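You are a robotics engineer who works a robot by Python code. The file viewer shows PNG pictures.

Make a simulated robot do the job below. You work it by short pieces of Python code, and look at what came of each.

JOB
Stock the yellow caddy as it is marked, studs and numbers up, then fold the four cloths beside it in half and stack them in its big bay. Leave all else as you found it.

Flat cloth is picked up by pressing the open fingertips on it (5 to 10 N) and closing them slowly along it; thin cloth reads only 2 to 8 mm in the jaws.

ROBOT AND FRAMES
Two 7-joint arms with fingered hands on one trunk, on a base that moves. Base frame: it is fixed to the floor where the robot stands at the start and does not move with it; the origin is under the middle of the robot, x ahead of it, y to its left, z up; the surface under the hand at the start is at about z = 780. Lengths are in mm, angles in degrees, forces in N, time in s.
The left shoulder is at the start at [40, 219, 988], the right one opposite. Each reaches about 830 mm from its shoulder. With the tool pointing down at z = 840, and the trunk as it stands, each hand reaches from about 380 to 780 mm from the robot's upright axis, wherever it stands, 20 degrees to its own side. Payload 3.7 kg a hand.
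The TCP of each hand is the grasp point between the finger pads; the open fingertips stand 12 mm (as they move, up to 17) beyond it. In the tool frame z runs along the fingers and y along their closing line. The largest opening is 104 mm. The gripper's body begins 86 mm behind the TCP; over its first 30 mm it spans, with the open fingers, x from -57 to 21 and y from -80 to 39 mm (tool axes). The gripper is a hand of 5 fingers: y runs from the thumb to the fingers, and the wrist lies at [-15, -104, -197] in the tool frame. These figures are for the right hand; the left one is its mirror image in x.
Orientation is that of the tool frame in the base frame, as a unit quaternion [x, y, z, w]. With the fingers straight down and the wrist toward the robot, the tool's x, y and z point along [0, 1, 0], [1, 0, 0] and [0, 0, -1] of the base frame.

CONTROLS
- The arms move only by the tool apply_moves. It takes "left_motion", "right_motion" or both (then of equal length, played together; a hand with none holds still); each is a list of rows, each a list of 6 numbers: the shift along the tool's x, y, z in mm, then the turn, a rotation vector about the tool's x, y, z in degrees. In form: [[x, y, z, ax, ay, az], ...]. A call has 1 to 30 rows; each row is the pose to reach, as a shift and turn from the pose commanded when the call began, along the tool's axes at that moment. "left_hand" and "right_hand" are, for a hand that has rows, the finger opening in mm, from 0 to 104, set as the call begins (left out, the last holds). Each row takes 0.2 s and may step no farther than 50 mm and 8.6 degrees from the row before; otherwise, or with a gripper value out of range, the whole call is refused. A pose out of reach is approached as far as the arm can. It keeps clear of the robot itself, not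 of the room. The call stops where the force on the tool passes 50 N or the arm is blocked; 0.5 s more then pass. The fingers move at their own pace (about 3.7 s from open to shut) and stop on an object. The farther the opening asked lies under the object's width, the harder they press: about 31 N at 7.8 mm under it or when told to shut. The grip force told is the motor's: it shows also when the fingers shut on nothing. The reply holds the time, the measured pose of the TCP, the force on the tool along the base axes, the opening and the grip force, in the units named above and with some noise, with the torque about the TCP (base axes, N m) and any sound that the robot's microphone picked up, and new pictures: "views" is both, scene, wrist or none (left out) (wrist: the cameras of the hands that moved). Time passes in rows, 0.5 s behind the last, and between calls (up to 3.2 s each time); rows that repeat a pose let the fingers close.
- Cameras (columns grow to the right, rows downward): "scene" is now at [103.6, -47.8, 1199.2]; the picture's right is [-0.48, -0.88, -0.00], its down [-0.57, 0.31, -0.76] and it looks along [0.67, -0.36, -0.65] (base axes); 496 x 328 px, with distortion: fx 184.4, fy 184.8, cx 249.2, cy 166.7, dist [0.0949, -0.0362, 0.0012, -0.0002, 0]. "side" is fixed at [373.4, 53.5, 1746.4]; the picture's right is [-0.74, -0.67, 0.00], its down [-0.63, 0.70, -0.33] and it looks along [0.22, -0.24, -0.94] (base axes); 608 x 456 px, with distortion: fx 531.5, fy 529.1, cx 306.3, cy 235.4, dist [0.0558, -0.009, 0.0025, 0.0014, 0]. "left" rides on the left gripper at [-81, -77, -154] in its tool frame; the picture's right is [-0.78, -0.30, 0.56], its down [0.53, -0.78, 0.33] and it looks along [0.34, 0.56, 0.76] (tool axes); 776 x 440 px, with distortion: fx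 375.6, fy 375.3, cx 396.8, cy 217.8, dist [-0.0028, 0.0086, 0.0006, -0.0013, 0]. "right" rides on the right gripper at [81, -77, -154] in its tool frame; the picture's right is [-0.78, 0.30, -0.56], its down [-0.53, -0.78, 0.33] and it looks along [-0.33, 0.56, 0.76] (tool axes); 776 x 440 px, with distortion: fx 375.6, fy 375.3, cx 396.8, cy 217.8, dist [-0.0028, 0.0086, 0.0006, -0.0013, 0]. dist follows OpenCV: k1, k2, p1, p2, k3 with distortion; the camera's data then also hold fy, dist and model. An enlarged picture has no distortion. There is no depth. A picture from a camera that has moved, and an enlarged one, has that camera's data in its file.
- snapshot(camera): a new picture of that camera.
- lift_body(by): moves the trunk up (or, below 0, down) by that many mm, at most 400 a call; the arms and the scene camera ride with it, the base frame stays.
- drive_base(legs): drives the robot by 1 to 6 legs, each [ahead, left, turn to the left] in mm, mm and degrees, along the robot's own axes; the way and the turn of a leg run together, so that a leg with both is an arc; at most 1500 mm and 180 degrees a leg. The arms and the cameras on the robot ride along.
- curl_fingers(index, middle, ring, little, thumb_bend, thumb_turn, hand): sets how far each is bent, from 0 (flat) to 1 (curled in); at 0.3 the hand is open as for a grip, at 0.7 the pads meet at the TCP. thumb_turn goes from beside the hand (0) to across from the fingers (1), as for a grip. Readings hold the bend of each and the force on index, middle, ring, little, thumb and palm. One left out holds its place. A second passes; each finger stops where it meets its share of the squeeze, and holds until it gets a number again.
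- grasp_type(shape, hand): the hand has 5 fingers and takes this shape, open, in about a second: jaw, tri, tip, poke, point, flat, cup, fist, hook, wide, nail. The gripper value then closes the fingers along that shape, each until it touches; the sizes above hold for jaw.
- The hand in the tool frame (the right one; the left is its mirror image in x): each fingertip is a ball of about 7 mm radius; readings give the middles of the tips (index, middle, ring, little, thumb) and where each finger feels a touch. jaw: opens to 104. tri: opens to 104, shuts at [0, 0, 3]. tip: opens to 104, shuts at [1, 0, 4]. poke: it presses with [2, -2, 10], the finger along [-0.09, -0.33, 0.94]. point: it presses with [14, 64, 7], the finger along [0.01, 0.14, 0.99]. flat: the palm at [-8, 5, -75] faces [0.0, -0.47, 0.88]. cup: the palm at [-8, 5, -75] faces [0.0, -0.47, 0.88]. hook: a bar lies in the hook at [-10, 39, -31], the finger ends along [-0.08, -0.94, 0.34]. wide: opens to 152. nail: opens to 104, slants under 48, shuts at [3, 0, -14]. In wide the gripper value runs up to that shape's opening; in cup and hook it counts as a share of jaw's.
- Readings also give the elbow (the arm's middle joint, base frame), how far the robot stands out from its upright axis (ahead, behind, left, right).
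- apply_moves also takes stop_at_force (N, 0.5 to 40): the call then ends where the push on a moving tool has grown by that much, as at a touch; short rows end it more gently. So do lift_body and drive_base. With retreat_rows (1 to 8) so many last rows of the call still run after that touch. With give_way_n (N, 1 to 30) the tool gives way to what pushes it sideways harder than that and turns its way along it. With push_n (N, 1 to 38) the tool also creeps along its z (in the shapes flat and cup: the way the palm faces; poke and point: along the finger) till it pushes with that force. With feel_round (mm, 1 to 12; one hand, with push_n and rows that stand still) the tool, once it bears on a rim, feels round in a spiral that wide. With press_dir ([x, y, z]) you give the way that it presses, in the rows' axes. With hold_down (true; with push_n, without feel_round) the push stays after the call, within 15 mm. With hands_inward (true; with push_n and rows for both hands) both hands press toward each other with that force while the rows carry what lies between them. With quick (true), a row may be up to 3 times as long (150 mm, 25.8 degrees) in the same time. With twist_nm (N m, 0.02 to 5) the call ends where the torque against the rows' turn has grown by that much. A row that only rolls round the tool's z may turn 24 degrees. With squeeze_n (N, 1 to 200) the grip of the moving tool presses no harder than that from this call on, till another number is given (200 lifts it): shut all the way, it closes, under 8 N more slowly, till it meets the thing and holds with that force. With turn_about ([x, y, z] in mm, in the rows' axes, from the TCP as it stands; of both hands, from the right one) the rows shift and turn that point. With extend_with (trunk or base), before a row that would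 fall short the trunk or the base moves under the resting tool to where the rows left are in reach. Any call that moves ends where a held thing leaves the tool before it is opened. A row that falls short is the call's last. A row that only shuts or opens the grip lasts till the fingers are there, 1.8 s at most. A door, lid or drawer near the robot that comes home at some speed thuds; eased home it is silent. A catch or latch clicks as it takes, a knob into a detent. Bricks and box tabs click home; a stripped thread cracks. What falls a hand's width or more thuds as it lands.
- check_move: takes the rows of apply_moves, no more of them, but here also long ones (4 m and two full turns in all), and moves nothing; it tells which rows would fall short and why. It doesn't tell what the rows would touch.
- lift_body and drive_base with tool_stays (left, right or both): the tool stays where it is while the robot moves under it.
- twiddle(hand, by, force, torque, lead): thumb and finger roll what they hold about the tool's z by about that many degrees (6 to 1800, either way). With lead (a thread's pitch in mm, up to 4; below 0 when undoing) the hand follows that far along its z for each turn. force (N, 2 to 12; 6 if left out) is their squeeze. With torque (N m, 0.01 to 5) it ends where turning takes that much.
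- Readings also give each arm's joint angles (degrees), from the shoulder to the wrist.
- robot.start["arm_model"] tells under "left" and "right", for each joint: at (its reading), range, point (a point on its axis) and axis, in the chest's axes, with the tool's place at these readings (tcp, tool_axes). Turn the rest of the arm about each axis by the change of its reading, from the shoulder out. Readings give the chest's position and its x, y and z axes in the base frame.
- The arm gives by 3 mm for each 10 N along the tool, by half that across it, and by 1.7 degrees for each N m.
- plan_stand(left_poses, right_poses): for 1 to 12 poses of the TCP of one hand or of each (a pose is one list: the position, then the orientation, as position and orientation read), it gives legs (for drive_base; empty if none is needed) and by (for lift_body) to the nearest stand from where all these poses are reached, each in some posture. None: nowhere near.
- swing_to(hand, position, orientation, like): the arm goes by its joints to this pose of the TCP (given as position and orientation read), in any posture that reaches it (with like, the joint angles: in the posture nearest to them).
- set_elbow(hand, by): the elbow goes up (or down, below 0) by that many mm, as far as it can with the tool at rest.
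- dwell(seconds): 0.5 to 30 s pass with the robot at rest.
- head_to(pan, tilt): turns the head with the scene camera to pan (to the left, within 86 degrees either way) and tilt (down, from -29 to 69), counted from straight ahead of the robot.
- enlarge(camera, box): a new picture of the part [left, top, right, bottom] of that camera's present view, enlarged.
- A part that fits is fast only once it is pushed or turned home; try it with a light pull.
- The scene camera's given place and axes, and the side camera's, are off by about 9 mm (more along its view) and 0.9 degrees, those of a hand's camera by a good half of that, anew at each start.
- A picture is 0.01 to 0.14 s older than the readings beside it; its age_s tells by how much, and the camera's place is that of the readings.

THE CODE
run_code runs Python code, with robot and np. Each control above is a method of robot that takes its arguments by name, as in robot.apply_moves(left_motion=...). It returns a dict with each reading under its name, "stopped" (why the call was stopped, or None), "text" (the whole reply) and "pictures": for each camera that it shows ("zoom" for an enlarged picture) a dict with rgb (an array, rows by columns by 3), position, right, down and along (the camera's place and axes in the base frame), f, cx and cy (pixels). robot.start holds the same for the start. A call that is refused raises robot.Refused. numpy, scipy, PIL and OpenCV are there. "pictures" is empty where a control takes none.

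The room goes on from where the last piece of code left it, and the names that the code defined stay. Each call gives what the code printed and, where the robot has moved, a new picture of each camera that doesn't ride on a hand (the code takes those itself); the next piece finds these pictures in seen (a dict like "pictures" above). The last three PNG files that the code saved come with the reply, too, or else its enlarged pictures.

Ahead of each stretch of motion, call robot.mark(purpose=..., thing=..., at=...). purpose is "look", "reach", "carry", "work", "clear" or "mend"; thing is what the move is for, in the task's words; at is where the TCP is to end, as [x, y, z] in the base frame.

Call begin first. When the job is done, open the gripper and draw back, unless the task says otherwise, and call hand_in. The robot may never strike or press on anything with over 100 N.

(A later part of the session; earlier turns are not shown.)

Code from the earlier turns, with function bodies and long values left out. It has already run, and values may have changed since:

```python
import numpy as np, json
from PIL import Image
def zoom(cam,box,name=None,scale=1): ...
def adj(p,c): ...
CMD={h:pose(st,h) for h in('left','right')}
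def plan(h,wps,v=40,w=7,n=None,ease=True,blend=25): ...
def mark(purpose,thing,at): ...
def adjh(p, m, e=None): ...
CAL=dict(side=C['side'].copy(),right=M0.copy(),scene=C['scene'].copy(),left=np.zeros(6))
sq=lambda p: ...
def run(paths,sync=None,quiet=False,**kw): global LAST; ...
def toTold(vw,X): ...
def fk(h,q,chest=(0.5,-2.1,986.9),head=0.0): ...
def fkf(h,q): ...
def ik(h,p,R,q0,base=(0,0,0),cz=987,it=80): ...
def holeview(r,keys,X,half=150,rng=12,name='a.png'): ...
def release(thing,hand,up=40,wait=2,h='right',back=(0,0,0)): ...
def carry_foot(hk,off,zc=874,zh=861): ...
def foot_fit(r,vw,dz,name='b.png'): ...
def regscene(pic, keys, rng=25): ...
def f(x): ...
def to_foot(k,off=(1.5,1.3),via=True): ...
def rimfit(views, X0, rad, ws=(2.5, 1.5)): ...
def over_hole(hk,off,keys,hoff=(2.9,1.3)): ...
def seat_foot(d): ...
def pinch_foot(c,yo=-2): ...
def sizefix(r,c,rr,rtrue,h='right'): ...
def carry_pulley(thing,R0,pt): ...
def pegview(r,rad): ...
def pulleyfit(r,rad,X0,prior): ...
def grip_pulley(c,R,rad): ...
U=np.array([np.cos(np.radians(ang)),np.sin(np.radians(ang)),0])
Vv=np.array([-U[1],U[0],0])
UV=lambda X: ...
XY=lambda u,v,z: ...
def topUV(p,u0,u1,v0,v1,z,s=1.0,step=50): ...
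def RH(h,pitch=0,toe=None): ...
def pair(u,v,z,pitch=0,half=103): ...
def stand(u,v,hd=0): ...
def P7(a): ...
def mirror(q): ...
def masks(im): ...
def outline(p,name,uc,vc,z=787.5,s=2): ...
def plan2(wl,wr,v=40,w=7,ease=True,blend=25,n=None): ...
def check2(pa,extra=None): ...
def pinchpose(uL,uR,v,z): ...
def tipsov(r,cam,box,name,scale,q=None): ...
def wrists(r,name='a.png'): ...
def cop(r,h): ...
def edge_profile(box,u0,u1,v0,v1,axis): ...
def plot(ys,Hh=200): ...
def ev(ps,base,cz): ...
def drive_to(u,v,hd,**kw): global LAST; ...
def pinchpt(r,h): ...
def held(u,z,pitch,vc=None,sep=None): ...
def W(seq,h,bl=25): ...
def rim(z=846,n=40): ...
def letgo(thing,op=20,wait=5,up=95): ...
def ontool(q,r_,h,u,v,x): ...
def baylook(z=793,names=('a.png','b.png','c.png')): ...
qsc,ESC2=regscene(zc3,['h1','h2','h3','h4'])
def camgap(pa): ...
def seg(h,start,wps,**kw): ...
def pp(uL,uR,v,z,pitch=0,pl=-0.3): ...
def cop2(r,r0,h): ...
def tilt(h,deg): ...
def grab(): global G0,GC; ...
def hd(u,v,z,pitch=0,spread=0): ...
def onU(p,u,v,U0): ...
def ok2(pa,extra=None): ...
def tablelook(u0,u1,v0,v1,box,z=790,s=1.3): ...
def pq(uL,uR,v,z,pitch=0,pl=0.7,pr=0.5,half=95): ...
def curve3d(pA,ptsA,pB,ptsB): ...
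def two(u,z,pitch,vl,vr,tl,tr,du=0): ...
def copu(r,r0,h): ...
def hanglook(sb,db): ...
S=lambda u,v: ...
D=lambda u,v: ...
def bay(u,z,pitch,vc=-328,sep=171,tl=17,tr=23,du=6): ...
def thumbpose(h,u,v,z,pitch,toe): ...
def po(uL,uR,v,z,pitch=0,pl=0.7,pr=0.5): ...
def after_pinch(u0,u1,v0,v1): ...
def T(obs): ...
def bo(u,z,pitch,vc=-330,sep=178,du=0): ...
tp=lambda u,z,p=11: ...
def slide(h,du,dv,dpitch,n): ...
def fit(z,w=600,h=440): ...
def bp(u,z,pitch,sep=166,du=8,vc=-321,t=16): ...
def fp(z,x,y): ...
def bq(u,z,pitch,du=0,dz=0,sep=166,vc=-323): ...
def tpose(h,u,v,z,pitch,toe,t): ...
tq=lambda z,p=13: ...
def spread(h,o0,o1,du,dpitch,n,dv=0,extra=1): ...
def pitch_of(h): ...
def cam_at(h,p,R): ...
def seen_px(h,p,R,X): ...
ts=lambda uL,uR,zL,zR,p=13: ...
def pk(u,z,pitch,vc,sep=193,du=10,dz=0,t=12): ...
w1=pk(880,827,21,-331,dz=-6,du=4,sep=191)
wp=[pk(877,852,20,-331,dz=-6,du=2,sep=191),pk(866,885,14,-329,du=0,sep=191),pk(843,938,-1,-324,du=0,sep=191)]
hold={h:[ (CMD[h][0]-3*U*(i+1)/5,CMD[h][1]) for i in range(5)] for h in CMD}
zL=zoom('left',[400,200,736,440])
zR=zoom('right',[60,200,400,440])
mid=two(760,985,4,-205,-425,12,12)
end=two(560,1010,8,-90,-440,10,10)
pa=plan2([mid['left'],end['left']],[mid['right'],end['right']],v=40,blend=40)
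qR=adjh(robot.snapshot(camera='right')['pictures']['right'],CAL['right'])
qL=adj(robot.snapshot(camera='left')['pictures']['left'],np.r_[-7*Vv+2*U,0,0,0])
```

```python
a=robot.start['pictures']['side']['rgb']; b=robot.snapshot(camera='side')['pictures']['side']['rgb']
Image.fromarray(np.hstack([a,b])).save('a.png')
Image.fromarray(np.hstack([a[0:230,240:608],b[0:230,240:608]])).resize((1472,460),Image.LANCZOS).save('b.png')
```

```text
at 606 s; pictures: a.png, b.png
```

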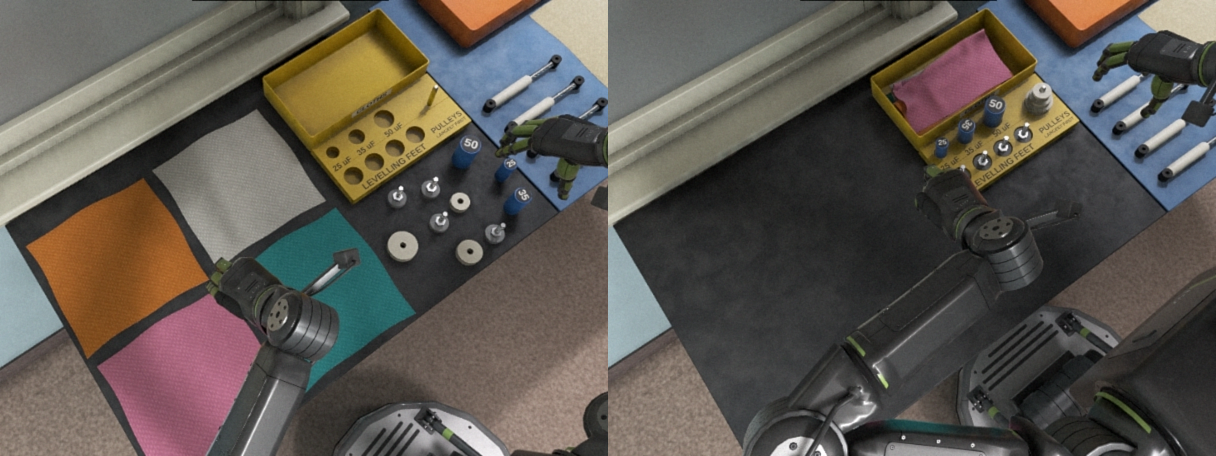

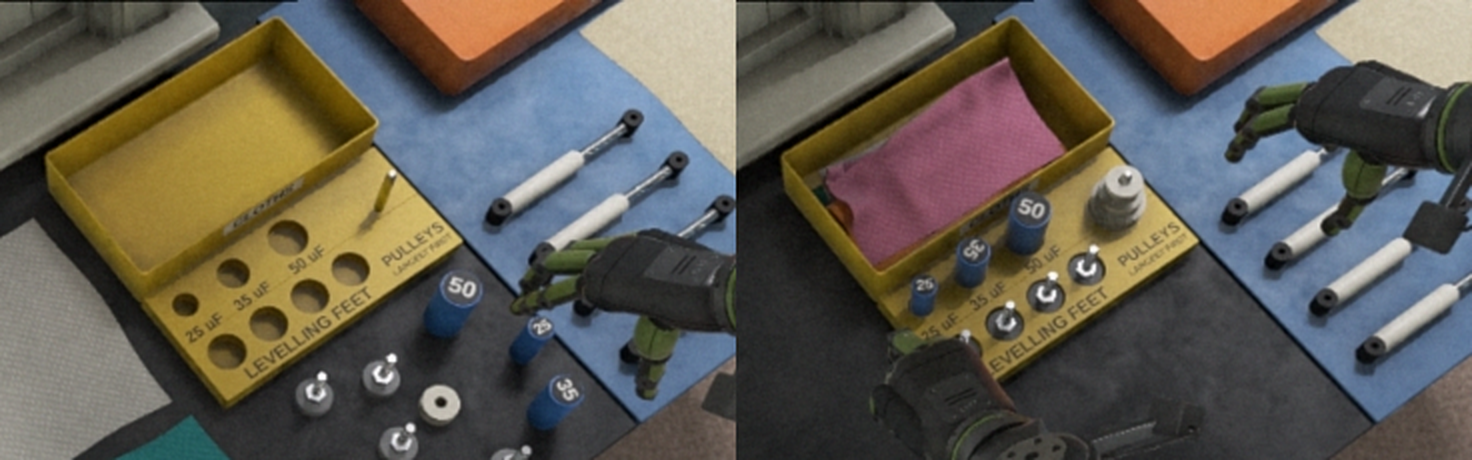

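Request:
hand_in()

```text
Handed in.
```

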